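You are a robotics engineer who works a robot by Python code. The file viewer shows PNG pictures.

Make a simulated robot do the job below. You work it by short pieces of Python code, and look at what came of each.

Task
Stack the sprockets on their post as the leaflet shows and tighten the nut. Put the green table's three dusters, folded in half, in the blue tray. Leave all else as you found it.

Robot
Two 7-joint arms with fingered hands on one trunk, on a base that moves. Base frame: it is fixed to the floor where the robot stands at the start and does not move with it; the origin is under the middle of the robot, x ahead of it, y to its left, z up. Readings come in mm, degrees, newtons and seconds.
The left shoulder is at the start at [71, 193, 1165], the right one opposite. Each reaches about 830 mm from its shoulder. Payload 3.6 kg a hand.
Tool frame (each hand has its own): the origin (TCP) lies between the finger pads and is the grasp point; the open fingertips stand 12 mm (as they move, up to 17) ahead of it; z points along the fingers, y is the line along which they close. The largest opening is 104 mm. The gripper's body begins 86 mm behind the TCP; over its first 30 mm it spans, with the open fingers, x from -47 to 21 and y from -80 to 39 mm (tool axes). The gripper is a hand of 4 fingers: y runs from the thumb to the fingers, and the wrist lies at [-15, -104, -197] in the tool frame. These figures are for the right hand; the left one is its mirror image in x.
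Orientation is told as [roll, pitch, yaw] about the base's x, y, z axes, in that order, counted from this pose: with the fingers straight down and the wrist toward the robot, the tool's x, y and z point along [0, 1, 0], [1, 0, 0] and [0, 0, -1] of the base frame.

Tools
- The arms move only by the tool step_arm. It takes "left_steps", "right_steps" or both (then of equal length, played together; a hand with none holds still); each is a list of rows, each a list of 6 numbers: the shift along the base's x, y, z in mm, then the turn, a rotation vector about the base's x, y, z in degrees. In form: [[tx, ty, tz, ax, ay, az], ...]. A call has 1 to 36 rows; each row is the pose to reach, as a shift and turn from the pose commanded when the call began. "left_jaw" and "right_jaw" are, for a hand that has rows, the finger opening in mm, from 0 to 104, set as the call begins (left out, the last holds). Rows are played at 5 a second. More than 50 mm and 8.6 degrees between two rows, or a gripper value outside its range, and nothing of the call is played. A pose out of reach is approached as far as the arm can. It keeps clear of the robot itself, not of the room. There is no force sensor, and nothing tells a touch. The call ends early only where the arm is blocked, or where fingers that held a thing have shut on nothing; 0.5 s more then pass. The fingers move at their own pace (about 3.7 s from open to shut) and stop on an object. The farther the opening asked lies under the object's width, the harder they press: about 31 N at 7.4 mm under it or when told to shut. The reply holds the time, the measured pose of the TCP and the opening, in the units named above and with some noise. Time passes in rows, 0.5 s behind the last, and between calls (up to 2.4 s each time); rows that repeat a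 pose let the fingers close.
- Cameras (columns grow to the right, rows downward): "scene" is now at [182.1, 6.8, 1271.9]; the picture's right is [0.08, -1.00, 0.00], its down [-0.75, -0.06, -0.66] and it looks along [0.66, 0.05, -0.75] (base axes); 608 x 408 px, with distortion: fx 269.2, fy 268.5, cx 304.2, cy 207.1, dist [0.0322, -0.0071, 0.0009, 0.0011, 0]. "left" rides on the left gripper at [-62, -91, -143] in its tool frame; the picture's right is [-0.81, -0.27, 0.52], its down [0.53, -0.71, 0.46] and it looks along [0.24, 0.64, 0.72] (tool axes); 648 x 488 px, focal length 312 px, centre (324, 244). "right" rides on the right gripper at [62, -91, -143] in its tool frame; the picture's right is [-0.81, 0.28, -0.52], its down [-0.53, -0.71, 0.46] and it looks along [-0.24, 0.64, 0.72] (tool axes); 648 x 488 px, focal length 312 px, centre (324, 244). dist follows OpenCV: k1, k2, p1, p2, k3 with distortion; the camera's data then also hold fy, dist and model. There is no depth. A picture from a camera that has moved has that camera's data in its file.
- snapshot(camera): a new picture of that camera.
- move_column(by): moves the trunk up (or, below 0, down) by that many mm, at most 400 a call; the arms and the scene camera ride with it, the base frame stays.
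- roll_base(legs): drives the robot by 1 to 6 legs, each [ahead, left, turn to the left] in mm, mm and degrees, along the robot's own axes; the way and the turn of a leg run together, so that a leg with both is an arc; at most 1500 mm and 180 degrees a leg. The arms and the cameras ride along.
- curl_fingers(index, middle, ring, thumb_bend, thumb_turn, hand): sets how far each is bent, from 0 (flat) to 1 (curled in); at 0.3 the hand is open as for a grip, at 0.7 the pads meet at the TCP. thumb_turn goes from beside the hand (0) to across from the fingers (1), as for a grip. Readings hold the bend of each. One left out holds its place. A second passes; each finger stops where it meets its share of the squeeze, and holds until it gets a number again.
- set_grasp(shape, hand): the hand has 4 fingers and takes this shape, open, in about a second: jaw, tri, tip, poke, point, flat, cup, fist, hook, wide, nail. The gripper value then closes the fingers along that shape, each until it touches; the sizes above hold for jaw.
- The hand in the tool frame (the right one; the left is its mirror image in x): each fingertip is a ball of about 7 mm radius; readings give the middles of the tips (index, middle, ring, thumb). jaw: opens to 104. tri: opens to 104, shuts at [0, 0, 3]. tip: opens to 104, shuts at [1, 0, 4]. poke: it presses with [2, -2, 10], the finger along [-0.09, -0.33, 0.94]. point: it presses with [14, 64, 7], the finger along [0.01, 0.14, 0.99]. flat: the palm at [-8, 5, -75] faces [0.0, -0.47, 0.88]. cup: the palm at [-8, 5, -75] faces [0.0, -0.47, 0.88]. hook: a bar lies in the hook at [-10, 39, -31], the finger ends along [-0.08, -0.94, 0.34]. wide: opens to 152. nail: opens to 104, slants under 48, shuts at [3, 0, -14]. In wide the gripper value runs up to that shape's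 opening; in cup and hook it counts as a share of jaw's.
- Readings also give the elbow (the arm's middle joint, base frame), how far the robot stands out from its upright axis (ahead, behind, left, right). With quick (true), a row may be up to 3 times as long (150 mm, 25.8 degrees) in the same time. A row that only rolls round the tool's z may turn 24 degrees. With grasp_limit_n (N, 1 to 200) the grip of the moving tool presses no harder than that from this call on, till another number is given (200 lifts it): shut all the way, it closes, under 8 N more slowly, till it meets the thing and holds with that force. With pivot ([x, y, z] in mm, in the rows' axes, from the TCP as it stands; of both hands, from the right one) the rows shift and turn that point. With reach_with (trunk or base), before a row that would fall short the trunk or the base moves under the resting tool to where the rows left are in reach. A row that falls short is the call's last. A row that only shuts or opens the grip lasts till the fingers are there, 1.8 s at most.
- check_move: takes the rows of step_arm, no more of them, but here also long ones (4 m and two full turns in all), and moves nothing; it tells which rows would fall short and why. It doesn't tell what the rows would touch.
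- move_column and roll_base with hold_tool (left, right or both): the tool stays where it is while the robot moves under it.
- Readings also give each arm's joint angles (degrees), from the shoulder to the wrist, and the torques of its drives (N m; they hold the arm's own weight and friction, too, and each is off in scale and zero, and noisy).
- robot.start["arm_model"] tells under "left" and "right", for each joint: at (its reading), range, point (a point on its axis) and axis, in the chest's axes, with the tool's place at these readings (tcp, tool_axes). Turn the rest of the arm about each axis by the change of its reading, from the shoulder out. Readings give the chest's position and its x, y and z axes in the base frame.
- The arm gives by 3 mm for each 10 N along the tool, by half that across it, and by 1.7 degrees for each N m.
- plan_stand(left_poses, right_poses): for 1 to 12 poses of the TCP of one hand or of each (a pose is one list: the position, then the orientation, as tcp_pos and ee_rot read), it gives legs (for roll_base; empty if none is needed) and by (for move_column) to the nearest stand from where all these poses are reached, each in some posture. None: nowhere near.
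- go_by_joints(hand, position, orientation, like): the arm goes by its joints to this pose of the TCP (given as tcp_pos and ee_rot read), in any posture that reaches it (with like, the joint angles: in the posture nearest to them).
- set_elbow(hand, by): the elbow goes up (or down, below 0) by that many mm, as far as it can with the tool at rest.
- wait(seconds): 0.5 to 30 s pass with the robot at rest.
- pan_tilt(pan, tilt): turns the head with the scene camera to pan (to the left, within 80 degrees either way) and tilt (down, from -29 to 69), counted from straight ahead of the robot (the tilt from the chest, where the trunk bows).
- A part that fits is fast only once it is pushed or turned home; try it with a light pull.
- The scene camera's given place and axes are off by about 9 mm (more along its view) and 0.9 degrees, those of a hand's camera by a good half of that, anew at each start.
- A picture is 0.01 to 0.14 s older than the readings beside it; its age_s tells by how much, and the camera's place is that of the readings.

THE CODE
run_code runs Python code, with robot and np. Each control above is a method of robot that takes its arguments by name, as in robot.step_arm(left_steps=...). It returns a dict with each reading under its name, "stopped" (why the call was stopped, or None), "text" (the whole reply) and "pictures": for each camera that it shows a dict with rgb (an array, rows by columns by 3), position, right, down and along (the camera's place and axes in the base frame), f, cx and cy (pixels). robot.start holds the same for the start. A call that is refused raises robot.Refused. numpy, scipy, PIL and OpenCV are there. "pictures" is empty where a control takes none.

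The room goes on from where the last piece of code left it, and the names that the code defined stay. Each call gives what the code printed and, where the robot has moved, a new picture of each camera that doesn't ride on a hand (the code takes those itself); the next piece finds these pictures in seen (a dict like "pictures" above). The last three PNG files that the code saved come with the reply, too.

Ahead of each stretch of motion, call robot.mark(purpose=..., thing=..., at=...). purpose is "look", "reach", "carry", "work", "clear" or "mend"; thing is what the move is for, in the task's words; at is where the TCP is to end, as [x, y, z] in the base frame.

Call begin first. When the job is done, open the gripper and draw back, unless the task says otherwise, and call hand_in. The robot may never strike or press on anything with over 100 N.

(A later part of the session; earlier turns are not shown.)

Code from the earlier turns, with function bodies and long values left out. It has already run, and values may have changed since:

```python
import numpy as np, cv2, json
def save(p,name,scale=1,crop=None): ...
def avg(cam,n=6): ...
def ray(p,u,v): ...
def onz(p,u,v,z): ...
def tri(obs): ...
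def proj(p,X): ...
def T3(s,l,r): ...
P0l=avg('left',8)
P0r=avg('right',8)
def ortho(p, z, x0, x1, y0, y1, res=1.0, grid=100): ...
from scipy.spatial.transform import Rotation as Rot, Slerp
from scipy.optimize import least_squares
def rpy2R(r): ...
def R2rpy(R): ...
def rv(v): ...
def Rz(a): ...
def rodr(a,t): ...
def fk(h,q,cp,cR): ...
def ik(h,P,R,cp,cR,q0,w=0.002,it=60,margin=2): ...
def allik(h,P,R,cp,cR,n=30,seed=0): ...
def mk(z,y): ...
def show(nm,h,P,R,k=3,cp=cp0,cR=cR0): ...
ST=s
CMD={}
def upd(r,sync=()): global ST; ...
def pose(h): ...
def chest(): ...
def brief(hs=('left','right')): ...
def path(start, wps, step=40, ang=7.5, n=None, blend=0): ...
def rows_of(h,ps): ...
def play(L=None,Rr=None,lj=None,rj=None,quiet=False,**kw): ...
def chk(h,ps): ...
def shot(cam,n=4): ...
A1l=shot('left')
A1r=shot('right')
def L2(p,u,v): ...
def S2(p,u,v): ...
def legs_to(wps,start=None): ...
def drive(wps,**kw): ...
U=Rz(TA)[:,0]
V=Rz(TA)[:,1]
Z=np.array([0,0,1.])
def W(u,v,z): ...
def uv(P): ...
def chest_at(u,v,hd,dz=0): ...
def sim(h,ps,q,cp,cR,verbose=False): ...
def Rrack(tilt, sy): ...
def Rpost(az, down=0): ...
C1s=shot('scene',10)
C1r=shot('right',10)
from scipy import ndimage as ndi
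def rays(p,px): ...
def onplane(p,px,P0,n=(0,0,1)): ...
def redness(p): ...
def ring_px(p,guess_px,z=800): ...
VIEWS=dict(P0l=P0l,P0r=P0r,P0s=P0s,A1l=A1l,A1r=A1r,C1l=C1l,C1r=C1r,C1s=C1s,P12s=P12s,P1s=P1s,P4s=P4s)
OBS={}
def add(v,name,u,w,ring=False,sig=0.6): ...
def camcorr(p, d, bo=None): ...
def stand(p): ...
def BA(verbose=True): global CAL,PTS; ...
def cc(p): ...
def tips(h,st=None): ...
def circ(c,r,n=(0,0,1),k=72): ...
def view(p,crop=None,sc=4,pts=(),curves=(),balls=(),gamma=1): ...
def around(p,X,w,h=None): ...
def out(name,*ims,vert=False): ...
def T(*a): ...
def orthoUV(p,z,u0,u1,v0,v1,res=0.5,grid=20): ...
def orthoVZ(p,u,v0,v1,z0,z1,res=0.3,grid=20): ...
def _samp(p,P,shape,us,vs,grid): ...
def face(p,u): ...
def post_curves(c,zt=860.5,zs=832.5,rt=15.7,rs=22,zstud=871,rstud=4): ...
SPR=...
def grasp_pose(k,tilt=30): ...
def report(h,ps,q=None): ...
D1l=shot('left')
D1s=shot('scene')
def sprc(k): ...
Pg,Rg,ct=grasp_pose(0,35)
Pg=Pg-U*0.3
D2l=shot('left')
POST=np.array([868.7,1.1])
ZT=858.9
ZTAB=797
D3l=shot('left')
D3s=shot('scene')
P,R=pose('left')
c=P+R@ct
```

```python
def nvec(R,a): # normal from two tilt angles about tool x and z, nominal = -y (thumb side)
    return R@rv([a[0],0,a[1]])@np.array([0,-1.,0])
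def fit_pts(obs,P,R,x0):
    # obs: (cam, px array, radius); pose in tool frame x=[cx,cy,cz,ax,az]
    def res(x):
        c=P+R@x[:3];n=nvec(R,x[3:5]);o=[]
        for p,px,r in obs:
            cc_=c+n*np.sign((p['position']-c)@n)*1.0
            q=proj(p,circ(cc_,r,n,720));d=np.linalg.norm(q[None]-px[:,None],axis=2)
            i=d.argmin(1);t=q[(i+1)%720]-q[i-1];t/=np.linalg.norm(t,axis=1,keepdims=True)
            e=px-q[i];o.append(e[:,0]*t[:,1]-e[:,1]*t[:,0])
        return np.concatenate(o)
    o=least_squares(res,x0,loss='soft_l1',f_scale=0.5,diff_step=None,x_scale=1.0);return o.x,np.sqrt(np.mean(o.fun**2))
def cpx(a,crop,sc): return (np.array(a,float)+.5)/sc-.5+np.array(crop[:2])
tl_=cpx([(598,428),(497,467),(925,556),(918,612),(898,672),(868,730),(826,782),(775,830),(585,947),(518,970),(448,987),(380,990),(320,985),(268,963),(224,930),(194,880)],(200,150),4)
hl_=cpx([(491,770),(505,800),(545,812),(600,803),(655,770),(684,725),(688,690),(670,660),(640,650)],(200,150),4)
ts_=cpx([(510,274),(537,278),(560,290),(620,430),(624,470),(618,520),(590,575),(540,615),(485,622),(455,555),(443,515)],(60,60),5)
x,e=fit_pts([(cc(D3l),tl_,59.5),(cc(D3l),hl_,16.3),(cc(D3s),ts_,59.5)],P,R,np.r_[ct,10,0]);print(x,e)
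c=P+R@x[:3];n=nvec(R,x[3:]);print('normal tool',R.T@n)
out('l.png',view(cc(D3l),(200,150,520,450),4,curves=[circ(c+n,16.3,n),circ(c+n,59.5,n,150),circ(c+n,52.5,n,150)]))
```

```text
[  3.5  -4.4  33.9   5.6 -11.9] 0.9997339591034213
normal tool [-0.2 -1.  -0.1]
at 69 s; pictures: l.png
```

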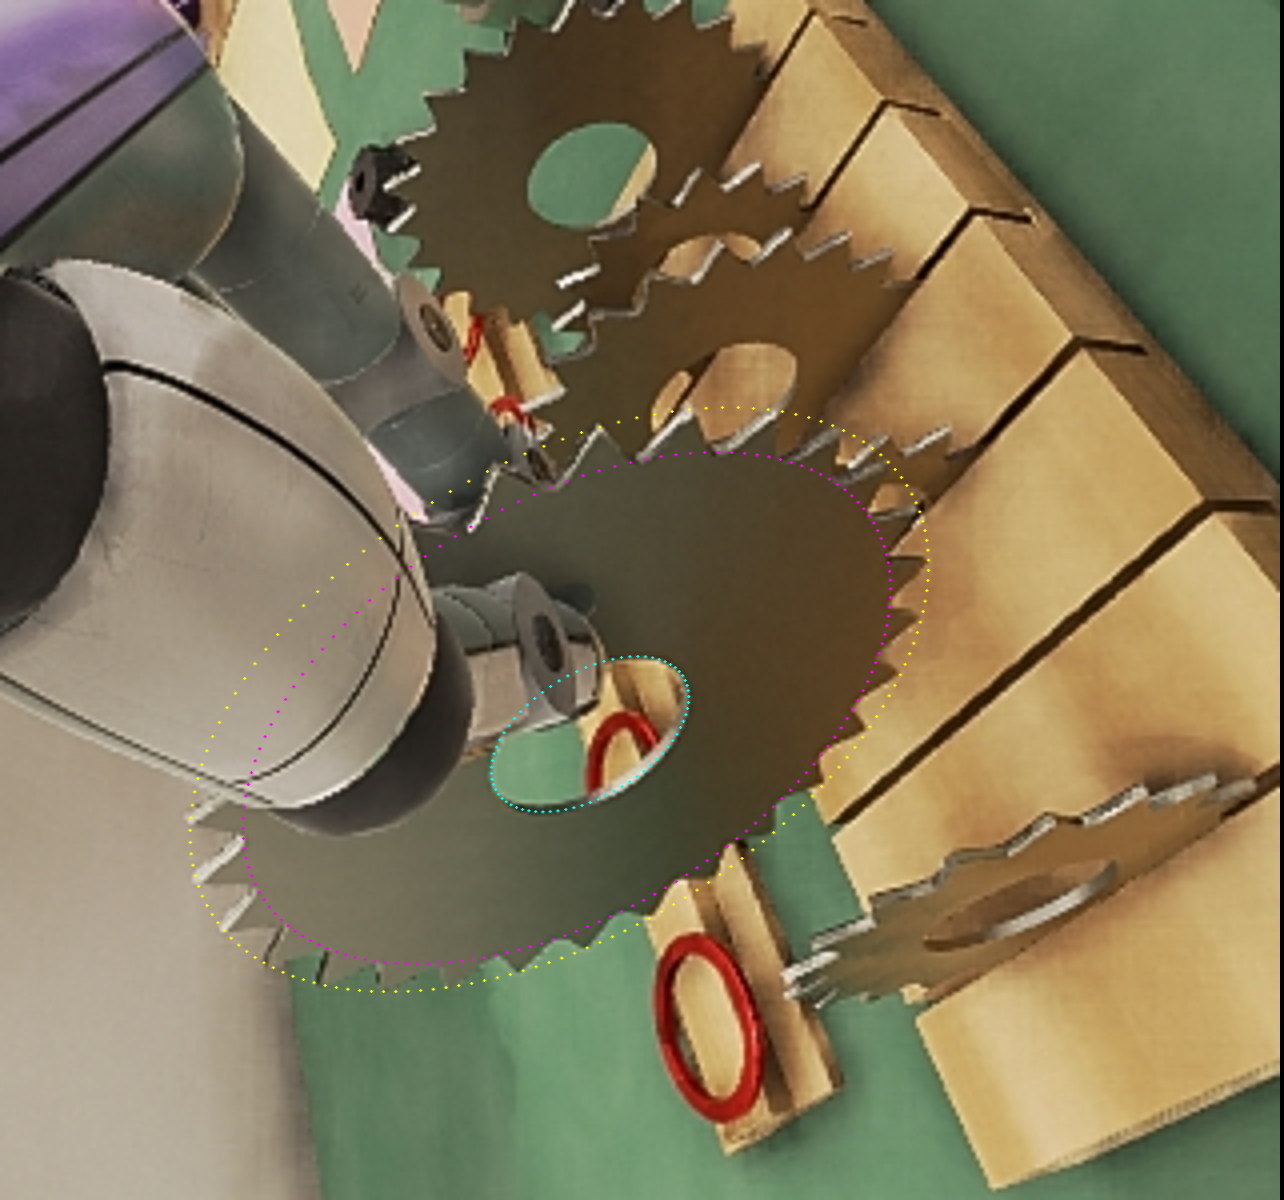

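```python
from scipy.interpolate import CubicSpline, PchipInterpolator
from scipy.spatial.transform import RotationSpline
def smooth(start,wps,step=42,ang=7.8,pivot=(0,0,0)):
    pv=np.array(pivot,float);Ps=[start[0]]+[np.array(w[0],float) for w in wps];Rs=[start[1]]
    for w in wps: Rs.append(Rs[-1] if w[1] is None else w[1])
    C=np.array([p+r@pv for p,r in zip(Ps,Rs)]);t=[0]
    for i in range(1,len(Ps)):
        a=np.degrees(np.linalg.norm(Rot.from_matrix(Rs[i]@Rs[i-1].T).as_rotvec()));t.append(t[-1]+max(np.linalg.norm(Ps[i]-Ps[i-1])/step,a/ang,1e-3))
    t=np.array(t);f=PchipInterpolator(t,C);sl=Slerp(t,Rot.from_matrix(np.array(Rs)))
    tt=np.linspace(0,t[-1],600);Rr=sl(tt);Pp=f(tt)-Rr.apply(pv)
    d=np.maximum(np.linalg.norm(np.diff(Pp,axis=0),axis=1)/step,np.degrees((Rr[1:]*Rr[:-1].inv()).magnitude())/ang);s_=np.r_[0,np.cumsum(d)]
    n=max(1,int(np.ceil(s_[-1]-1e-6)));ti=np.interp(np.linspace(0,s_[-1],n+1)[1:],s_,tt);ti[-1]=t[-1]
    return [(f(a)-sl(a).apply(pv),sl(a).as_matrix()) for a in ti]
def handsph(h,open_=0):
    s_=[];o=open_/2
    for x,xk in [(-6,-10),(11,12),(27,35)]:
        s_+=[(x,7+o,3,8),((x+xk)/2,17+o*.8,-14,10),((x+xk)/2,27+o*.6,-38,11),(xk,26+o*.3,-60,12),(xk,22,-85,14)]
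    s_+=[(0,-8-o,3,8),(0,-18-o,-15,12),(0,-32-o*.7,-40,14),(0,-45-o*.4,-68,19),(0,-55,-100,20),(12,-10,-112,34),(12,-50,-148,38),(15,-104,-197,55),(-62,-91,-143,28)]
    s_=np.array(s_,float)
    if h=='right': s_[:,0]*=-1
    return s_
INRACK=[1,2,3,4,5];STACK=[]
def obst():
    pts=[]
    for k in INRACK:
        s_=SPR[k];c=W(s_['u'],s_['v'],s_['z']);pts+=[circ(c,s_['R'],U,40),circ(c,s_['R']*.6,U,20)]
    uu,vv=np.meshgrid(np.linspace(507,749,30),np.linspace(-72,37,14));pts.append(uu.reshape(-1,1)*U+vv.reshape(-1,1)*V+819*Z)
    return np.vstack(pts)
def clear(h,ps,open_=0,held=None):
    sp=handsph(h,open_);ob=obst();m=[999,999,999,999,999]
    pp=np.vstack([circ(W(*POST,z),16,k=16) for z in (835,847,859)]+[[W(*POST,870)]])
    for P,R in ps:
        C=sp[:,:3]@R.T+P
        m[0]=min(m[0],(np.linalg.norm(C[:,None]-ob[None],axis=2)-sp[:,3:]).min())
        on=uv(C)[:,1]>-135-sp[:,3]
        if on.any(): m[1]=min(m[1],(C[on,2]-sp[on,3]-ZTAB).min())
        m[2]=min(m[2],(np.linalg.norm(C[:,None]-pp[None],axis=2)-sp[:,3:]).min())
        if held is not None:
            x,rr=held;D=circ(P+R@x[:3],rr,nvec(R,x[3:5]),40)
            m[3]=min(m[3],np.linalg.norm(D[:,None]-ob[None],axis=2).min());m[4]=min(m[4],np.linalg.norm(D[:,None]-pp[None],axis=2).min())
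    print('clear hand-rack %.0f hand-table %.0f hand-post %.0f | disc-rack %.0f disc-post %.0f'%tuple(m))
def place_pose(x,c,az,down=0):
    R=Rpost(az,down)@rv([x[3],0,x[4]]).T;return np.array(c)-R@x[:3],R
def carry_path(x,az,zc=885,down=0,top=985):
    P,R=CMD['left'];c0=uv(P+R@x[:3]);P1,R1=place_pose(x,W(*POST,zc),az,down)
    sl=Slerp([0,1],Rot.from_matrix([R,R1]));w=[]
    for f_,c in [(0.12,W(c0[0]+5,c0[1]-5,max(c0[2]+10,top-25))),(0.5,W((c0[0]+POST[0])/2,-25,top)),(0.92,W(POST[0]-15,POST[1]-3,zc+40))]:
        Ri=sl(f_).as_matrix();w.append((c-Ri@x[:3],Ri))
    return smooth((P,R),w+[(P1,R1)],pivot=x[:3])
XH=x.copy()
for az in (25,35):
    pc=carry_path(XH,az,zc=890);q=report('left',pc);clear('left',pc,0,(XH,59.5))
    Pd=place_pose(XH,W(*POST,842),az);report('left',path(pc[-1],[Pd]),q);clear('left',[Pd],20)
    chk('left',pc+[Pd])
```

```text
n 16 worst 25.7 margin 1 q [  32.   28.  -43.  141.    4.  -77. -170.] maxdq 11.0 elb [ 632. -407.  883.] min elb z 879.0
clear hand-rack 70 hand-table 53 hand-post 19 | disc-rack 30 disc-post 53
n 2 worst 0.0 margin 3 q [  28.   29.  -44.  134.    0.  -67. -169.] maxdq 5.0 elb [ 631. -430.  883.] min elb z 883.0
clear hand-rack 47 hand-table -1 hand-post 6 | disc-rack 999 disc-post 999
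left hand would fall short: row 8, 9, 10, 11, 12, 13, 14, 15, 16, 17 (row 8: joint 4 at its end (1 is at the shoulder); short by 9.0 mm and 3.0 degrees; another posture of the arm reaches the last pose; with reach_with the robot looks for a place from which the rows are in reach)
left fingertips at the last pose, as now bent (base frame): [[835.0, -140.0, 838.0], [850.0, -152.0, 837.0], [860.0, -162.0, 836.0], [840.0, -145.0, 848.0]]
n 17 worst 17.4 margin 1 q [  40.   40.  -45.  139.   19.  -68. -171.] maxdq 11.0 elb [ 571. -391.  921.] min elb z 890.0
clear hand-rack 56 hand-table 53 hand-post 19 | disc-rack 31 disc-post 53
n 2 worst 0.0 margin 1 q [  36.   40.  -48.  132.   14.  -58. -171.] maxdq 5.0 elb [ 574. -407.  918.] min elb z 918.0
clear hand-rack 27 hand-table -1 hand-post 5 | disc-rack 999 disc-post 999
left hand would fall short: row 9, 10, 11, 12, 13, 14, 15, 16, 17 (row 9: joint 4 at its end (1 is at the shoulder); short by 5.0 mm and 2.0 degrees; another posture of the arm reaches the last pose; with reach_with the robot looks for a place from which the rows are in reach)
left fingertips at the last pose, as now bent (base frame): [[832.0, -135.0, 838.0], [845.0, -150.0, 837.0], [853.0, -161.0, 836.0], [837.0, -141.0, 848.0]]
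at 69 s; pictures: scene
```

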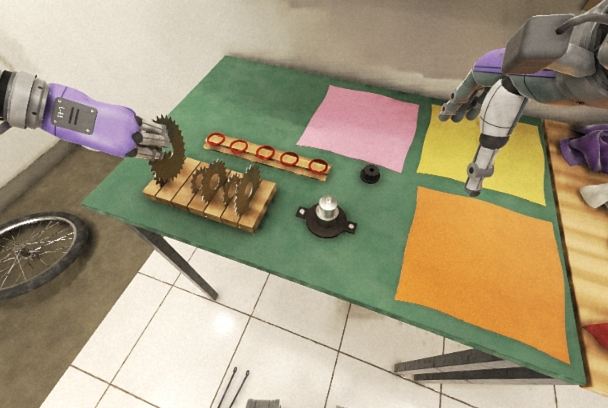

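```python
def carry_path(x,az,zc=885,down=0,top=975,vmid=60):
    P,R=CMD['left'];c0=uv(P+R@x[:3]);P1,R1=place_pose(x,W(*POST,zc),az,down)
    sl=Slerp([0,1],Rot.from_matrix([R,R1]));w=[]
    for f_,c in [(0.12,W(c0[0]+8,c0[1]+10,max(c0[2]+10,top-20))),(0.5,W((c0[0]+POST[0])/2,vmid,top)),(0.9,W(POST[0]-10,POST[1]+vmid*0.35,zc+32))]:
        Ri=sl(f_).as_matrix();w.append((c-Ri@x[:3],Ri))
    return smooth((P,R),w+[(P1,R1)],pivot=x[:3])
for az in (38,45,52):
    pc=carry_path(XH,az,zc=885);q=report('left',pc);clear('left',pc,0,(XH,59.5))
    Pd=place_pose(XH,W(*POST,846),az);report('left',path(pc[-1],[Pd]),q);clear('left',[Pd],20)
    chk('left',pc+[Pd])
```

```text
n 17 worst 0.0 margin 6 q [  50.   47.  -56.  137.   21.  -60. -164.] maxdq 7.0 elb [ 534. -370.  959.] min elb z 958.0
clear hand-rack 50 hand-table 48 hand-post 15 | disc-rack 31 disc-post 51
n 1 worst 0.0 margin 7 q [  47.   47.  -58.  132.   16.  -54. -165.] maxdq 0 elb [ 541. -382.  950.] min elb z 950.0
clear hand-rack 23 hand-table 3 hand-post 6 | disc-rack 999 disc-post 999
every row is in reach
left fingertips at the last pose, as now bent (base frame): [[831.0, -133.0, 842.0], [843.0, -149.0, 841.0], [851.0, -161.0, 840.0], [835.0, -139.0, 852.0]]
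n 18 worst 0.1 margin 1 q [  56.   52.  -59.  135.   31.  -52. -171.] maxdq 11.0 elb [ 516. -364.  984.] min elb z 957.0
clear hand-rack 39 hand-table 48 hand-post 15 | disc-rack 31 disc-post 51
n 1 worst 0.1 margin 1 q [  53.   51.  -62.  129.   26.  -46. -171.] maxdq 0 elb [ 521. -371.  976.] min elb z 976.0
clear hand-rack 13 hand-table 3 hand-post 6 | disc-rack 999 disc-post 999
every row is in reach
left fingertips at the last pose, as now bent (base frame): [[830.0, -130.0, 842.0], [840.0, -146.0, 841.0], [846.0, -159.0, 840.0], [833.0, -136.0, 852.0]]
n 18 worst 0.1 margin 1 q [  77.   58.  -80.  131.   38.  -39. -171.] maxdq 15.0 elb [ 488. -335. 1044.] min elb z 958.0
clear hand-rack 27 hand-table 48 hand-post 15 | disc-rack 32 disc-post 51
n 1 worst 0.0 margin 1 q [  73.   56.  -81.  126.   33.  -35. -171.] maxdq 0 elb [ 496. -338. 1026.] min elb z 1026.0
clear hand-rack 7 hand-table 3 hand-post 6 | disc-rack 999 disc-post 999
every row is in reach
left fingertips at the last pose, as now bent (base frame): [[829.0, -126.0, 842.0], [837.0, -144.0, 841.0], [841.0, -157.0, 840.0], [832.0, -133.0, 852.0]]
at 69 s; pictures: scene
```

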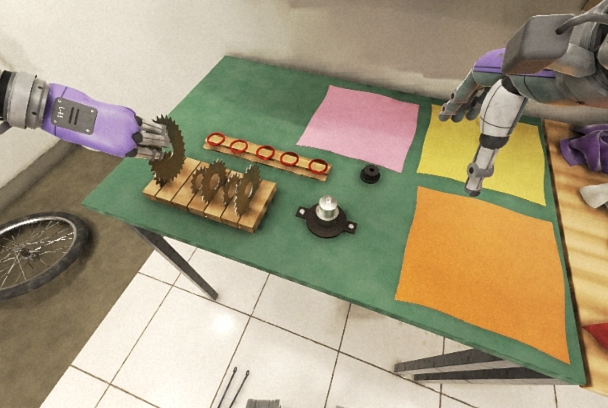

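```python
AZ=38
pc=carry_path(XH,AZ,zc=885)
play(L=pc)
print(ST['left_fingertips'],ST['left_bend'])
El=shot('left',6);Es=shot('scene',6);Er=shot('right',6)
def show3(views,x,Rt,name='a.png',w=(110,85,55),sz=620,h='left'):
    P,R=pose(h);c=P+R@x[:3];n=nvec(R,x[3:5]);ims=[]
    for p,ww in zip(views,w):
        q=cc(p);cv_=[circ(c+n,16.3,n,50),circ(c+n,Rt,n,120),circ(W(*POST,ZT),15.8,k=40),circ(W(*POST,ZT+11.2),4,k=14)]
        ims.append(view(q,around(q,c,ww),sz/(2*ww),curves=cv_))
    out(name,*ims)
show3([El,Er,Es],XH,59.5)
out('b.png',view(cc(El),None,1.4),view(cc(Er),None,1.4))
```

```text
t 73.0 stopped None base [899.9, -566.1, 96.8] chest [895.1, -510.1, 1174.9]
left [833.1, -140.7, 885.0] [-66.2, 76.7, 157.8] w 0.0 q [53.0, 48.8, -59.3, 137.5, 20.0, -59.0, -161.1] elb [472.0, -435.0, 968.0]
[[-5.3, 5.1, 4.1], [10.8, 3.1, 3.0], [27.2, 1.4, 0.4], [-1.8, -6.4, 1.6]] [0.7, 0.71, 0.72, 0.7, 1.0]
at 73 s; pictures: scene, a.png, b.png
```

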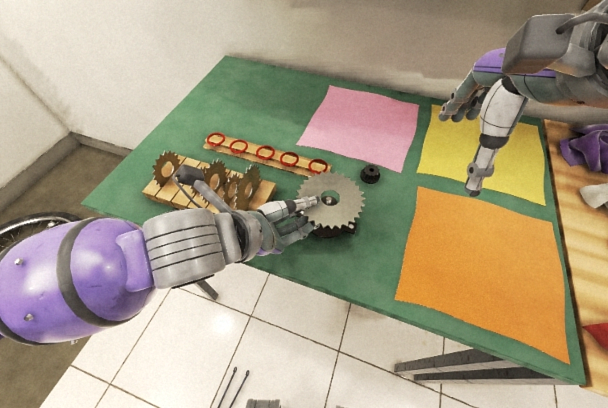

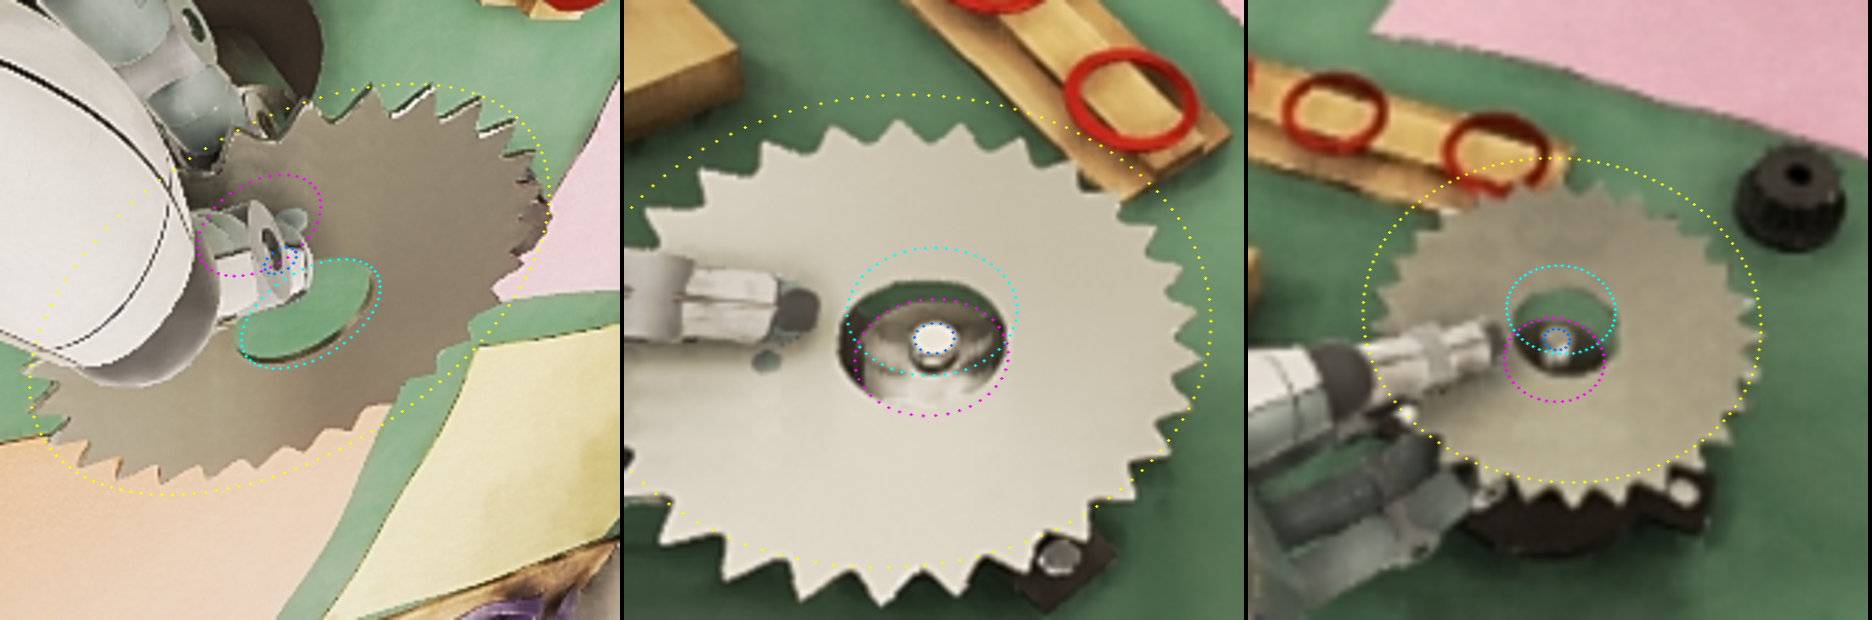

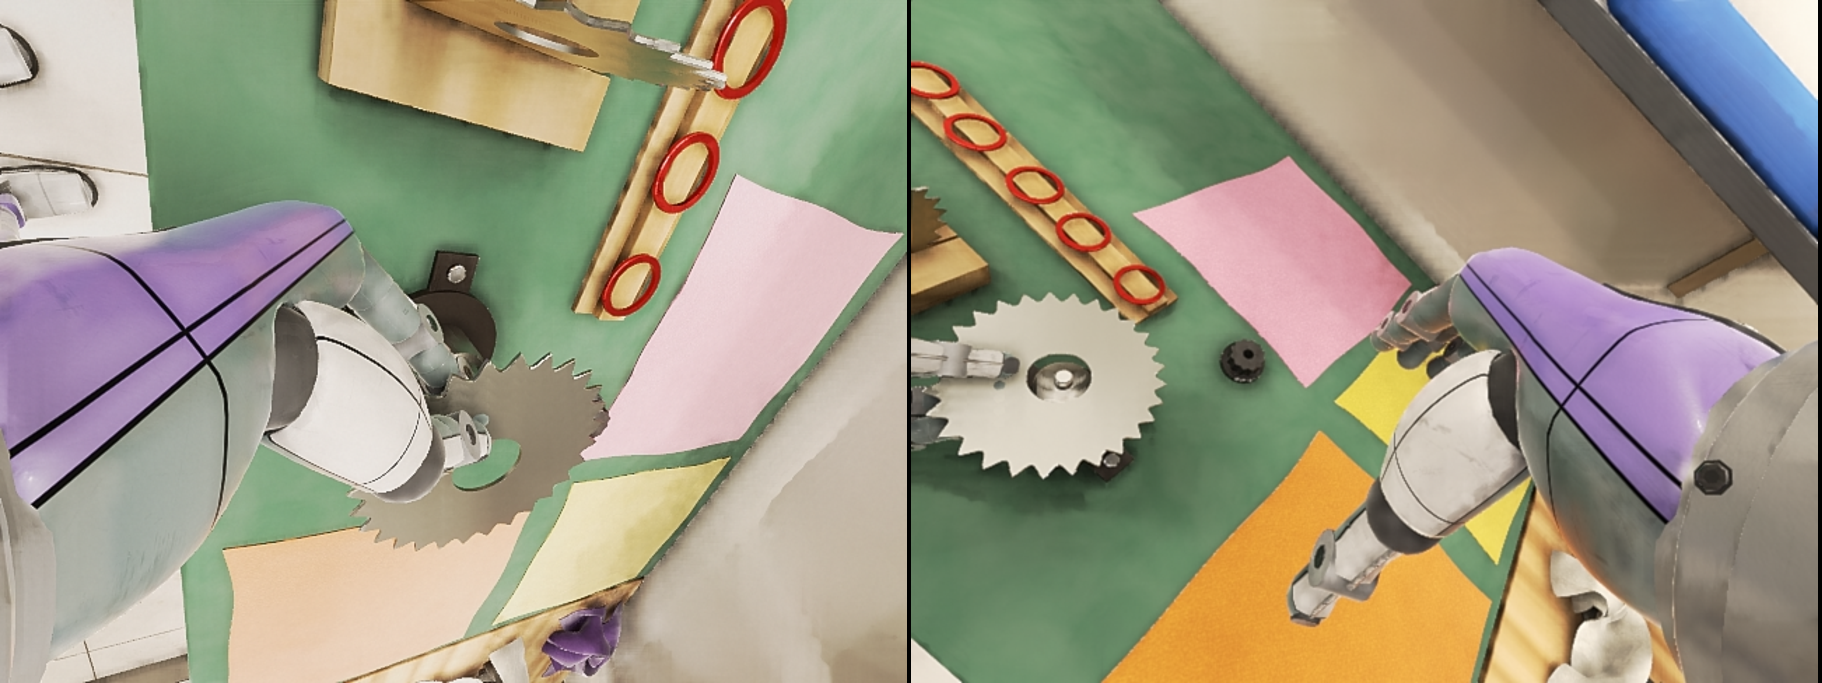

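```python
out('l.png',view(cc(El),None,2,pts=[[PTS[n] for n in PTS]]))
print(El['position'],El['tcp']+El['Rt']@[-62,-91,-143],El['along'],El['Rt']@[0.24,0.64,0.72])
```

```text
[ 708.6 -204.9  999.4] [ 709.4 -204.5  999.9] [ 0.5  0.4 -0.7] [ 0.5  0.4 -0.7]
at 73 s; pictures: l.png
```

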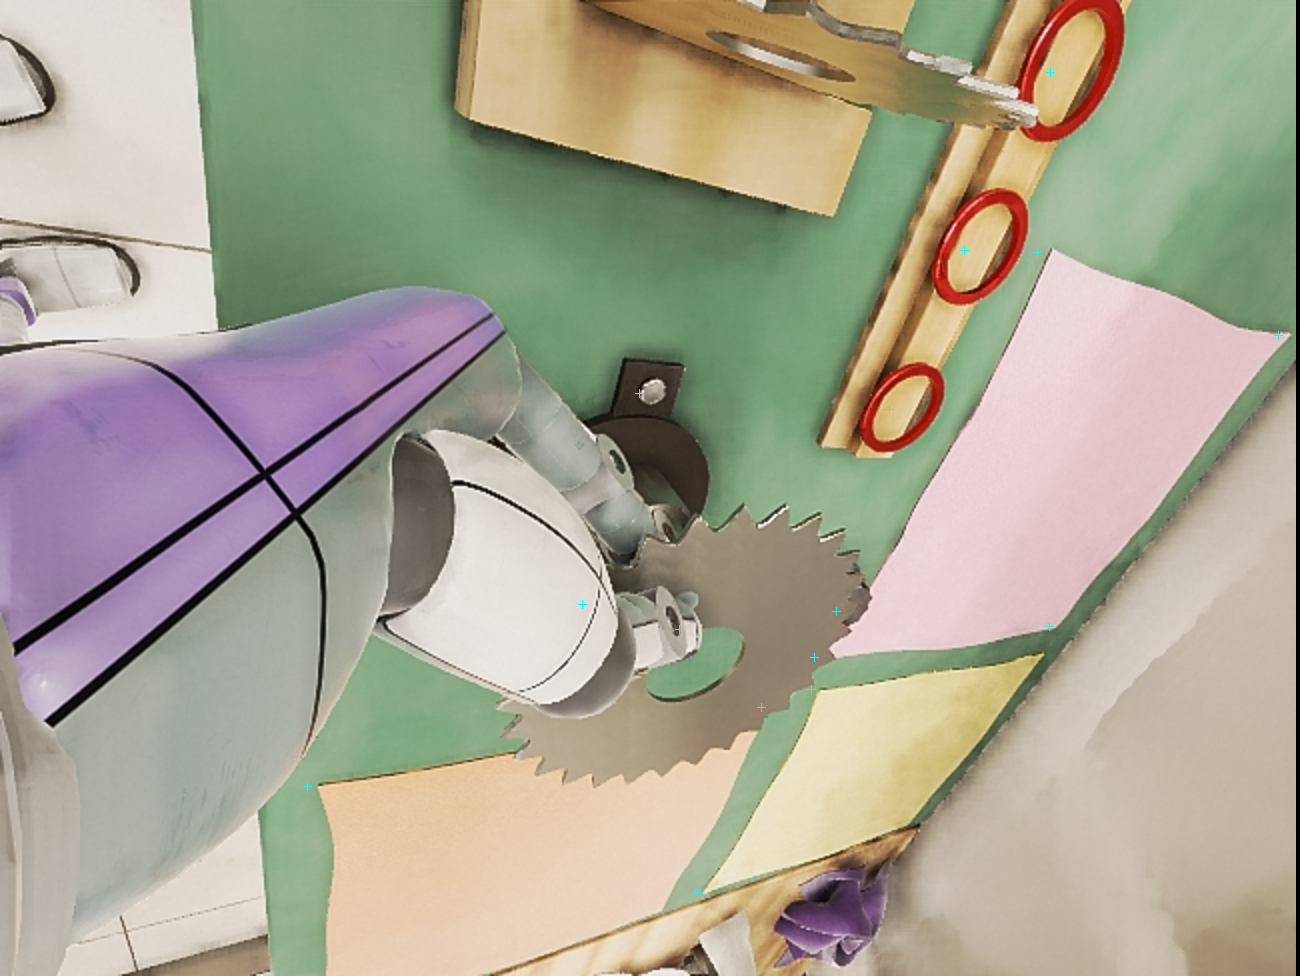

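```python
VIEWS['El']=El
add('El','ring2',1071,68,ring=True);add('El','ring3',980,246,ring=True);add('El','ring4',902,407,ring=True)
for n_,u_,w_ in [('screwL',652,390),('pinkFL',1051,249),('pinkBL',1291,335),('pinkBR',1057,626),('orFL',318,786),('yelFR',703,894)]: add('El',n_,u_,w_)
BA()
```

```text
rms 0.8559369688890666
left [-2.83  1.04 10.92 -0.17 -0.27 -0.38  0.01] +- [0.44 0.39 0.53 0.05 0.06 0.07 0.05]
right [ 3.9  -6.02 -5.22  0.6  -0.57 -0.31  0.01] +- [0.84 0.71 0.79 0.07 0.08 0.07 0.05]
scene [-3.8  -3.14  1.98  0.83  0.08  0.14  0.01] +- [0.86 0.79 0.47 0.07 0.07 0.03 0.05]
[[-2.14 -0.89 -0.01]
 [-1.78 -1.44  0.  ]]
nut [923.8 138.2 822.2] [0.7 0.7 0.8]
orBL [1025.7  144.7  801.4] [0.8 0.7 0.7]
orFL [1017.1 -106.9  801.5] [1.  0.6 0.7]
orFR [1264.9 -112.1  802. ] [1.3 0.9 1. ]
pinkBL [746.9 426.4 802.6] [0.5 1.1 0.7]
pinkBR [994.7 422.2 800.8] [0.9 1.1 0.8]
pinkFL [738.9 173.7 801.4] [0.4 0.6 0.6]
pinkFR [986.6 170.1 800.9] [0.7 0.7 0.8]
ring0 [560.4 116.1 814. ] [0.3 0.3 0.4]
ring1 [621.5 113.2 814. ] [0.3 0.3 0.4]
ring2 [687.2 116.1 814. ] [0.2 0.4 0.4]
ring3 [745.1 115.8 814. ] [0.2 0.4 0.4]
ring4 [811.9 116.4 814. ] [0.2 0.4 0.4]
screwL [816.2   0.7 806.4] [0.4 0.5 0.7]
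screwR [916.7   0.4 804.1] [0.7 1.3 3.8]
stud [866.8   0.6 873.9] [0.6 0.6 0.7]
yelFL [1019.   183.5  800.4] [0.8 0.8 0.8]
yelFR [1267.2  177.5  801.8] [1.3 0.9 0.8]
P0s mean 0.44 max 1.61 yelFR
P0l mean 0.44 max 1.04 yelFL
P0r mean 0.47 max 1.07 orFL
A1l mean 0.55 max 2.09 stud
A1r mean 0.46 max 1.17 pinkFL
C1l mean 0.30 max 0.68 pinkBL
C1r mean 0.42 max 0.86 pinkBR
C1s mean 0.39 max 0.72 pinkBR
P12s mean 0.36 max 0.63 yelFL
P4s mean 0.50 max 0.60 ring3
P1s mean 0.82 max 1.66 orBL
D1l mean 0.76 max 1.20 orFL
El mean 0.48 max 0.85 orFL
at 73 s; pictures: none, as the robot has not moved
```

```python
from scipy.sparse import lil_matrix
VE={}
def BA(verbose=True):
    global CAL,PTS,VE
    names=sorted({n for v,n in OBS});cams=['left','right','scene'];vs=sorted({v for v,n in OBS});nv=len(vs)
    X0=[PTS[n] if n in PTS else tri([(cc(VIEWS[v]),*OBS[(v,m)][0]) for v,m in OBS if m==n])[0] for n in names]
    x0=np.r_[np.concatenate([CAL[c] for c in cams]),CAL['bo'].ravel(),np.concatenate([VE.get(v,np.zeros(6)) for v in vs]),np.ravel(X0)];k0=27+6*nv
    pri=np.r_[[3,3,5,.35,.35,.35,.03]*2,[4,4,8,.55,.55,.55,.03],[1.5,1.5,.1]*2,[.5,.5,.5,.1,.1,.1]*nv]
    byv={}
    for (v,n),(px,sg) in OBS.items(): byv.setdefault(v,[]).append((names.index(n),px,sg))
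    byv={v:(np.array([a[0] for a in l_]),np.array([a[1] for a in l_]),np.array([a[2] for a in l_])[:,None]) for v,l_ in byv.items()}
    flat=[i for i,n in enumerate(names) if n[:2] in('pi','ye','or')];rg=[i for i,n in enumerate(names) if n[:4]=='ring']
    def cam(x,v):
        p=VIEWS[v];k=cams.index(p['cam']);s_=stand(p);j=vs.index(v)
        return camcorr(p,x[7*k:7*k+7]+np.r_[x[27+6*j:33+6*j],0],None if s_==2 else x[21+3*s_:24+3*s_])
    def res(x):
        X=x[k0:].reshape(-1,3);out=[x[:k0]/pri]
        for v,(ii,px,sg) in byv.items():
            e=(proj(cam(x,v),X[ii])-px)/sg;out.append((e/(1+(e**2).sum(1,keepdims=True)/6)**.25).ravel())
        out.append((X[flat,2]-X[flat,2].mean())/0.5);out.append((X[rg,2]-X[rg,2].mean())/0.1)
        return np.concatenate(out)
    o=least_squares(res,x0,method='lm',max_nfev=12*len(x0));x=o.x
    CAL={c:x[7*k:7*k+7] for k,c in enumerate(cams)};PTS=dict(zip(names,x[k0:].reshape(-1,3)));CAL['bo']=x[21:27].reshape(2,3)
    VE={v:x[27+6*j:33+6*j] for j,v in enumerate(vs)}
    for v in vs: VIEWS[v]['ve']=VE[v]
    sd=np.sqrt(np.diag(np.linalg.inv(o.jac.T@o.jac)))
    with np.printoptions(precision=2):
        print('rms',np.sqrt(np.mean(o.fun**2)))
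        for k,c in enumerate(cams): print(c,CAL[c],'+-',sd[7*k:7*k+7])
        if verbose:
            print(CAL['bo'])
            for v in vs: ii,px,sg=byv[v];print(v,VE[v],'err %.2f'%np.linalg.norm(proj(cam(x,v),x[k0:].reshape(-1,3)[ii])-px,axis=1).mean())
    for i,n in enumerate(names):
        if verbose or n in('stud','ring4','ring0','orFL','nut'): print(n,uv(PTS[n]),sd[k0+3*i:k0+3+3*i])
def cc(p):
    s_=stand(p);return camcorr(p,CAL[p['cam']]+np.r_[p.get('ve',np.zeros(6)),0],None if s_==2 else CAL['bo'][s_])
def blob_px(p,g,r=5):
    a=np.asarray(p['rgb'],float).mean(2);g=np.array(g,float)
    for i in range(3):
        ys,xs=np.mgrid[int(g[1])-r-1:int(g[1])+r+2,int(g[0])-r-1:int(g[0])+r+2];m=np.hypot(xs-g[0],ys-g[1])<=r;w=a[ys,xs]
        lo,hi=np.percentile(w[m],15),w[m].max();w=np.clip((w-lo)/(hi-lo)*2-0.4,0,1)*m;g=np.array([(w*xs).sum(),(w*ys).sum()])/w.sum()
    return g
for v,n_,r_ in [('C1r','screwL',8),('C1r','screwR',8),('C1s','screwL',4),('C1s','screwR',4),('C1l','screwL',9),('A1l','screwL',5),('P0l','screwL',5)]:
    g=blob_px(VIEWS[v],OBS[(v,n_)][0],r_);print(v,n_,g-OBS[(v,n_)][0]);OBS[(v,n_)]=(g,0.3)
OBS[('C1r','stud')]=(cpx([560,307],(40,230),8),0.3)
OBS[('A1l','stud')]=(OBS[('A1l','stud')][0],1.5)
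BA()
```

```text
C1r screwL [-0.2  0.1]
C1r screwR [-0.1  0.3]
C1s screwL [-0.1  0.2]
C1s screwR [-0.1 -0.2]
C1l screwL [ 1.1 -0. ]
A1l screwL [0.3 0. ]
P0l screwL [0.1 0.2]
rms 0.5316815328598953
left [-2.    1.03 10.92 -0.11 -0.33 -0.21  0.  ] +- [0.62 0.54 0.97 0.07 0.08 0.09 0.03]
right [ 2.63 -4.98 -5.28  0.6  -0.42 -0.25  0.  ] +- [0.95 0.82 1.15 0.1  0.1  0.1  0.03]
scene [-4.69 -4.49  2.13  0.66  0.2   0.22  0.  ] +- [1.12 1.02 1.19 0.1  0.1  0.08 0.03]
[[-0.82 -0.1   0.  ]
 [-0.58 -0.15 -0.02]]
A1l [ 0.06 -0.02  0.11 -0.01  0.02  0.02] err 0.53
A1r [-0.07  0.1  -0.07 -0.01 -0.02 -0.01] err 0.37
C1l [-0.03 -0.09 -0.    0.06  0.    0.03] err 0.16
C1r [ 0.01 -0.41 -0.03  0.06  0.01  0.02] err 0.24
C1s [ 0.16 -0.1  -0.06  0.04  0.04  0.02] err 0.27
D1l [ 0.2   0.01  0.15 -0.03  0.02 -0.01] err 0.31
El [-0.54  0.24 -0.25 -0.03 -0.1  -0.06] err 0.46
P0l [ 0.26 -0.11  0.11  0.    0.02  0.01] err 0.36
P0r [ 0.13  0.17  0.05 -0.   -0.02 -0.03] err 0.36
P0s [-0.19 -0.05 -0.04 -0.01 -0.01  0.05] err 0.36
P12s [ 0.1  -0.11  0.19  0.07  0.05 -0.  ] err 0.27
P1s [-0.05 -0.02 -0.03 -0.01 -0.04  0.  ] err 0.66
P4s [-0.09  0.21 -0.05 -0.07 -0.04 -0.06] err 0.04
nut [924.  138.2 822. ] [0.9 0.9 1.1]
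orBL [1026.   144.5  801.1] [1.1 0.9 1. ]
orFL [1017.5 -107.5  801. ] [1.2 0.9 1. ]
orFR [1266.4 -112.6  801.3] [1.8 1.2 1.1]
pinkBL [748.  427.1 801.7] [0.9 1.3 1. ]
pinkBR [995.9 421.8 800.7] [1.2 1.4 1.1]
pinkFL [739.4 174.  801.1] [0.6 0.8 1. ]
pinkFR [986.9 169.9 800.7] [1.  0.9 1. ]
ring0 [560.8 116.8 813.8] [0.5 0.6 0.8]
ring1 [621.8 113.8 813.8] [0.5 0.6 0.8]
ring2 [687.4 116.6 813.8] [0.5 0.6 0.8]
ring3 [745.4 116.1 813.8] [0.5 0.6 0.8]
ring4 [812.2 116.5 813.8] [0.6 0.7 0.8]
screwL [816.7   0.6 806. ] [0.6 0.6 0.9]
screwR [917.   -0.5 807. ] [0.7 1.  2.2]
stud [866.8   1.1 873.2] [0.6 0.7 0.9]
yelFL [1019.3  183.2  800.5] [1.1 1.  1. ]
yelFR [1268.3  177.   801.3] [1.7 1.2 1.1]
at 73 s; pictures: none, as the robot has not moved
```

```python
def edges(p,X,Xo,srch,img=None):
    # X: model points, Xo: points a little outward; returns px, normal, strength
    a=np.asarray(p['rgb'],float) if img is None else img
    if a.ndim==2:a=a[...,None]
    q=proj(p,X);nrm=Xo;s_=np.arange(-srch-1,srch+1.01,0.25)
    S=q[:,None]+nrm[:,None]*s_[None,:,None];tn=np.stack([-nrm[:,1],nrm[:,0]],1)
    prof=0
    for o in (-0.5,0,0.5):
        S2_=S+tn[:,None]*o
        prof=prof+np.stack([ndi.map_coordinates(a[...,c],[S2_[...,1],S2_[...,0]],order=1,mode='nearest') for c in range(a.shape[2])],-1)/3
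    g=np.linalg.norm(ndi.gaussian_filter1d(prof,2.0,axis=1,order=1,mode='nearest'),axis=2)*4
    w=g*np.exp(-0.5*(s_/(srch*1.1))**2);w[:,:4]=0;w[:,-4:]=0
    i=w.argmax(1);k=np.arange(len(i))
    i=np.where(g[k,i+1]>g[k,i],i+1,i);i=np.where(g[k,i-1]>g[k,i],i-1,i);i=np.clip(i,1,len(s_)-2)
    den=g[k,i-1]-2*g[k,i]+g[k,i+1];d=s_[i]+0.25*np.clip(0.5*(g[k,i-1]-g[k,i+1])/np.where(den<-1e-9,den,-1e9),-1,1)
    ok=(g[k,i]>6)&(np.abs(d)<=srch)&(q[:,0]>3)&(q[:,1]>3)&(q[:,0]<a.shape[1]-4)&(q[:,1]<a.shape[0]-4)
    return q+nrm*d[:,None],ok,g[k,i]
def img_normal(p,X,Tg,Out):
    q=proj(p,X);t=proj(p,X+Tg*0.1)-q;t/=np.linalg.norm(t,axis=1,keepdims=True);n=np.stack([-t[:,1],t[:,0]],1)
    return n*np.sign(((proj(p,X+Out*0.1)-q)*n).sum(1))[:,None]
def occl(p,X,hands=('left','right'),grow=1.5):
    o=p['position'];d=X-o;L=np.linalg.norm(d,axis=1);d=d/L[:,None];m=np.zeros(len(X),bool)
    for h in hands:
        P,R=pose(h);sp=handsph(h,ST[h+'_gripper_width']);sp=sp[:-1]
        ex=[sp]+[(sp[i]+sp[i+1])[None]/2 for i in (0,1,2,3,5,6,7,8,10,11,12,13,15,16,17,18)];sp=np.vstack(ex)
        C=sp[:,:3]@R.T+P-o;t=d@C.T;pe=np.sqrt(np.maximum((C**2).sum(1)[None]-t**2,0))
        m|=((pe<sp[:,3]+grow)&(t<L[:,None]+1)&(t>45)).any(1)
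    return m
def edgefit(model,x0,views,srchs=(4,2.5,1.5,1.5),prior=None,occ=True,imgs=None):
    # model(x,p)-> X,T,Out,use ; views corrected
    x=np.array(x0,float)
    for sr in srchs:
        D=[]
        for j,p in enumerate(views):
            X,Tg,O,use=model(x,p);n=img_normal(p,X,Tg,O);e,ok,g=edges(p,X,n,sr,None if imgs is None else imgs[j]);ok&=use
            if occ: ok&=~occl(p,X)
            D.append((p,e,n,ok,np.minimum(1,g/25)))
        def res(x):
            o=[(((proj(p,model(x,p)[0])-e)*n).sum(1)*w)[ok]/0.25 for p,e,n,ok,w in D]
            if prior is not None: o.append((x-prior[0])/prior[1]*3)
            return np.concatenate(o)
        o=least_squares(res,x,loss='cauchy',f_scale=max(1,sr));x=o.x
    info=[]
    for p,e,n,ok,w in D:
        r=((proj(p,model(x,p)[0])-e)*n).sum(1)[ok];info.append((int(ok.sum()),round(float(np.median(np.abs(r))),2) if ok.any() else None))
    return x,info
def ringpts(c,B,r,sgn,k=60):
    t=np.linspace(0,2*np.pi,k,endpoint=False);rad=np.cos(t)[:,None]*B[:,0]+np.sin(t)[:,None]*B[:,1];tg=-np.sin(t)[:,None]*B[:,0]+np.cos(t)[:,None]*B[:,1]
    return c+r*rad,tg,rad*sgn
def post_model(x,p):
    B=np.eye(3);X1,T1,O1=ringpts(W(x[0],x[1],x[2]),B,x[3],1);X2,T2,O2=ringpts(W(x[0],x[1],x[4]),B,x[5],1)
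    d=p['position']-X2;d[:,2]=0;d/=np.linalg.norm(d,axis=1,keepdims=True)
    return np.vstack([X1,X2]),np.vstack([T1,T2]),np.vstack([O1,O2]),np.r_[np.ones(60,bool),(d*O2).sum(1)>-0.2]
pv=[cc(p) for p in (C1r,A1l,P0l,D1l,C1s,P0r,A1r)]
xp,info=edgefit(post_model,[866.8,1.1,862.2,15.8,835,22],pv,(2,1.5,1.2),occ=False)
with np.printoptions(precision=2):print(xp,info)
POST=xp[:2].copy();ZT=xp[2];RP=xp[3];ZS=xp[4];ZTAB=800.3
for s_ in SPR: s_['u']-=1.6;s_['v']-=0.6;s_['z']+=3.5
NT=[28,24,21,18,16,14];RT=[59.2,51.2,45.2,39.3,35.2,31.2]
def spr_model_f(k,P,R):
    N=NT[k]
    def f(x,p):
        # x: c(3) in tool, ax, az, phase(deg), Rt, depth, rh
        Rb=R@rv([x[3],0,x[4]]);n=-Rb[:,1];B=np.stack([Rb[:,2],Rb[:,0]],1);c=P+R@x[:3]
        c=c+n*np.sign((p['position']-c)@n)*1.0
        t=np.radians(x[5])+np.arange(2*N+1)*np.pi/N;r=np.where(np.arange(2*N+1)%2==0,x[6],x[6]-x[7])
        Vx=np.stack([r*np.cos(t),r*np.sin(t)],1);d=np.diff(Vx,axis=0);d/=np.linalg.norm(d,axis=1,keepdims=True);o=np.stack([d[:,1],-d[:,0]],1)
        X=np.vstack([Vx[:-1]*(1-a)+Vx[1:]*a for a in (0.33,0.5,0.67)])@B.T+c;Tg=np.tile(d,(3,1))@B.T;O=np.tile(o,(3,1))@B.T
        Xh,Th,Oh=ringpts(c,B,x[8],-1,72);X=np.vstack([X,Xh]);Tg=np.vstack([Tg,Th]);O=np.vstack([O,Oh])
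        v=p['position']-X;v/=np.linalg.norm(v,axis=1,keepdims=True)
        return X,Tg,O,(v*O).sum(1)<0.08
    return f
def spr_search(f,x0,p,rng=((-8,8,1),(-8,8,1))):
    a=np.asarray(p['rgb'],float);G=np.sqrt(sum(ndi.gaussian_gradient_magnitude(a[...,c],0.9)**2 for c in range(3)));G=np.minimum(G,30)
    best=(-1,)
    for ph in np.arange(0,1,1/6):
        x=np.array(x0,float);x[5]=ph*360/f.N;X=f(x,p)[0];X=X[~occl(p,X)];q=proj(p,X)
        for du in np.arange(*rng[0]):
            for dv in np.arange(*rng[1]):
                s_=ndi.map_coordinates(G,[q[:,1]+dv,q[:,0]+du],order=1).mean()
                if s_>best[0]:best=(s_,x[5],du,dv)
    return best
P,R=pose('left');f=spr_model_f(0,P,R);f.N=28
x0=np.r_[XH,0,59.2,6.7,16.3]
for p in (El,Er,Es): print(spr_search(f,x0,cc(p)))
```

```text
[866.75   0.34 861.46  16.18 834.54  21.35] [(89, 0.12), (90, 0.18), (66, 0.14), (89, 0.4), (86, 0.14), (93, 0.2), (91, 0.17)]
(np.float64(19.28492937469775), np.float64(6.428571428571429), np.int64(-8), np.int64(0))
(np.float64(23.240943303788075), np.float64(8.571428571428571), np.int64(-5), np.int64(6))
(np.float64(26.72695867047574), np.float64(8.571428571428571), np.int64(-1), np.int64(3))
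at 73 s; pictures: none, as the robot has not moved
```

```python
def fit_spr(k,views,x0,free_shape=False,srchs=(4,3,2,1.5,1.2),search=True,base=None):
    P,R=base or pose('left');f=spr_model_f(k,P,R);f.N=NT[k];x0=np.array(x0,float);vs=[cc(p) for p in views]
    if search:
        p=vs[0];b=spr_search(f,x0,p);x0[5]=b[1];c=P+R@x0[:3];q=proj(p,c)[0]+b[2:]
        x0[:3]=R.T@(onplane(p,q,c,nvec(R,x0[3:5]))[0]-P)
    sh=[1,1,.5] if free_shape else [.1,.1,.03]
    x,info=edgefit(f,x0,vs,srchs,prior=(x0,np.r_[20,20,20,30,30,30,sh]))
    c=P+R@x[:3];n=nvec(R,x[3:5])
    with np.printoptions(precision=2): print('x',x,info,'\n centre-post',uv(c)-np.r_[POST,ZT],'tilt(u,v) deg',np.degrees(uv(n)[:2]))
    return x
def show_spr(k,views,x,name='a.png',sz=620,base=None):
    P,R=base or pose('left');f=spr_model_f(k,P,R);c=P+R@x[:3];ims=[]
    for p in views:
        q=cc(p);X,_,_,use=f(x,q);ww=max(np.abs(proj(q,X)-proj(q,c)).max()*1.05,30)
        ims.append(view(q,around(q,c,ww),sz/(2*ww),curves=[X[use&~occl(q,X)],circ(W(*POST,ZT),RP,k=40),circ(W(*POST,ZT+11.7),4,k=14)]))
    out(name,*ims)
XS=fit_spr(0,[Er,Es,El],x0,free_shape=True)
show_spr(0,[El,Er,Es],XS)
for vv in ([Er,Es],[Er],[El]): fit_spr(0,vv,XS,search=False,srchs=(2,1.5,1.2))
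```

```text
x [  8.37  -3.32  30.32   5.13 -10.26   7.52  59.97   8.54  16.19] [(138, 0.24), (125, 0.25), (61, 0.63)] 
 centre-post [ 3.31 -5.04 22.2 ] tilt(u,v) deg [ 1.65 -0.98]
x [  8.42  -2.85  30.41   4.82 -10.64   7.55  60.19   8.54  16.18] [(139, 0.16), (125, 0.31)] 
 centre-post [ 3.3  -4.98 21.72] tilt(u,v) deg [ 1.54 -0.51]
x [  8.83  -4.4   30.29   4.61 -10.78   7.53  59.98   8.54  16.18] [(134, 0.13)] 
 centre-post [ 3.89 -5.41 23.15] tilt(u,v) deg [ 1.56 -0.26]
x [  7.52  -3.64  30.91   4.72 -10.62   7.55  59.96   8.55  16.19] [(76, 0.15)] 
 centre-post [ 3.1  -4.08 22.64] tilt(u,v) deg [ 1.62 -0.44]
at 73 s; pictures: a.png
```

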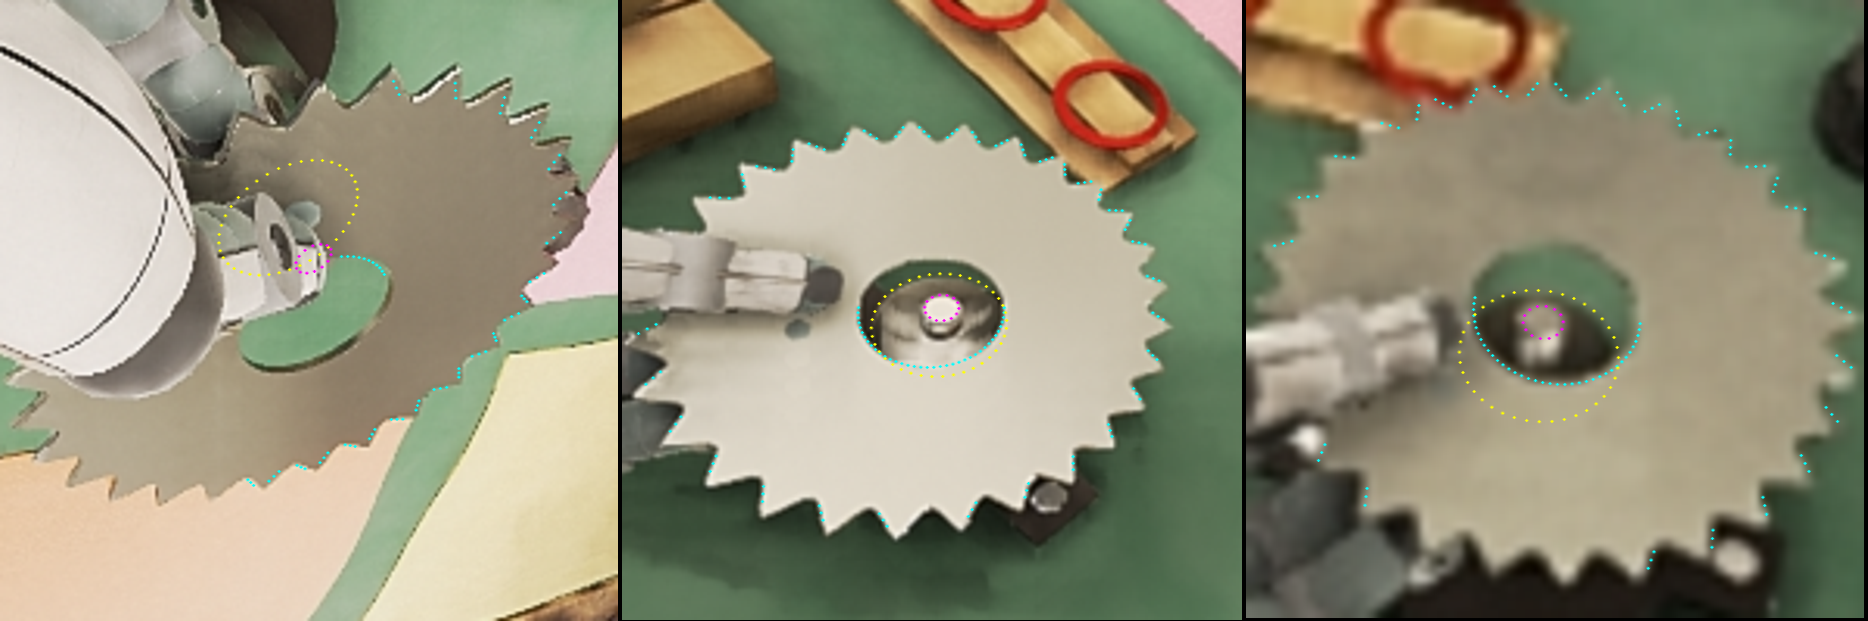

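```python
RT=[60.0,52.0,46.0,40.0,36.0,32.0]
def goto_spr(x,dz,du=0,dv=0,az=None,down=0,step=10,level=True):
    # correct by measured error: command = command + (target - measured)
    P1,R1=place_pose(x,W(POST[0]+du,POST[1]+dv,ZT+dz),AZ if az is None else az,down)
    Pm,Rm=pose('left');Pc,Rc=CMD['left']
    return P1+(Pc-Pm),Rc@Rm.T@R1
robot.mark(purpose='carry',thing='largest sprocket',at=list(place_pose(XS,W(*POST,846),AZ)[0]))
t1=goto_spr(XS,13);t2=goto_spr(XS,3.5)
play(L=path(CMD['left'],[t1,t2],step=12))
Fl=shot('left',6);Fs=shot('scene',6);Fr=shot('right',6)
XS=fit_spr(0,[Fr,Fs,Fl],XS,search=False)
for vv in ([Fr,Fs],[Fr],[Fl]): fit_spr(0,vv,XS,search=False,srchs=(2,1.5,1.2))
def zoom_post(views,x=None,name='a.png',w=(30,22,45),sz=620,draw=True):
    ims=[]
    for p,ww in zip(views,w):
        q=cc(p);cv_=[circ(W(*POST,ZT),RP,k=24),circ(W(*POST,ZT+11.7),4,k=8)] if draw else []
        ims.append(view(q,around(q,W(*POST,ZT+3),ww),sz/(2*ww),curves=cv_))
    return out(name,*ims)
zoom_post([Fr,Fs,Fl],w=(25,15,40))
zoom_post([C1r,C1s,D1l],name='b.png',w=(30,18,30));
```

```text
t 73.8 stopped None base [899.9, -566.1, 96.8] chest [895.0, -510.2, 1175.1]
left [830.3, -135.4, 865.9] [-62.0, 78.7, 161.8] w 0.0 q [55.2, 50.2, -63.3, 133.7, 20.5, -53.4, -158.9] elb [467.0, -431.0, 976.0]
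x [  9.22  -3.    30.25   5.27 -10.28   8.3   59.97   8.54  16.19] [(135, 0.2), (125, 0.23), (31, 0.46)] 
 centre-post [ 0.42 -0.83  3.  ] tilt(u,v) deg [-0.22  0.21]
x [  9.01  -2.01  30.43   4.77 -10.72   8.26  60.28   8.54  16.19] [(135, 0.16), (124, 0.24)] 
 centre-post [ 0.18 -0.52  2.05] tilt(u,v) deg [-0.26  0.88]
x [  9.71  -4.53  30.21   4.67 -10.77   8.25  59.96   8.55  16.19] [(135, 0.11)] 
 centre-post [ 1.07 -1.22  4.43] tilt(u,v) deg [-0.23  0.98]
x [  7.67  -2.96  32.13   5.01 -10.67   8.54  59.97   8.54  16.19] [(76, 0.09)] 
 centre-post [0.37 1.6  3.06] tilt(u,v) deg [-0.36  0.65]
at 74 s; pictures: scene, a.png, b.png
```

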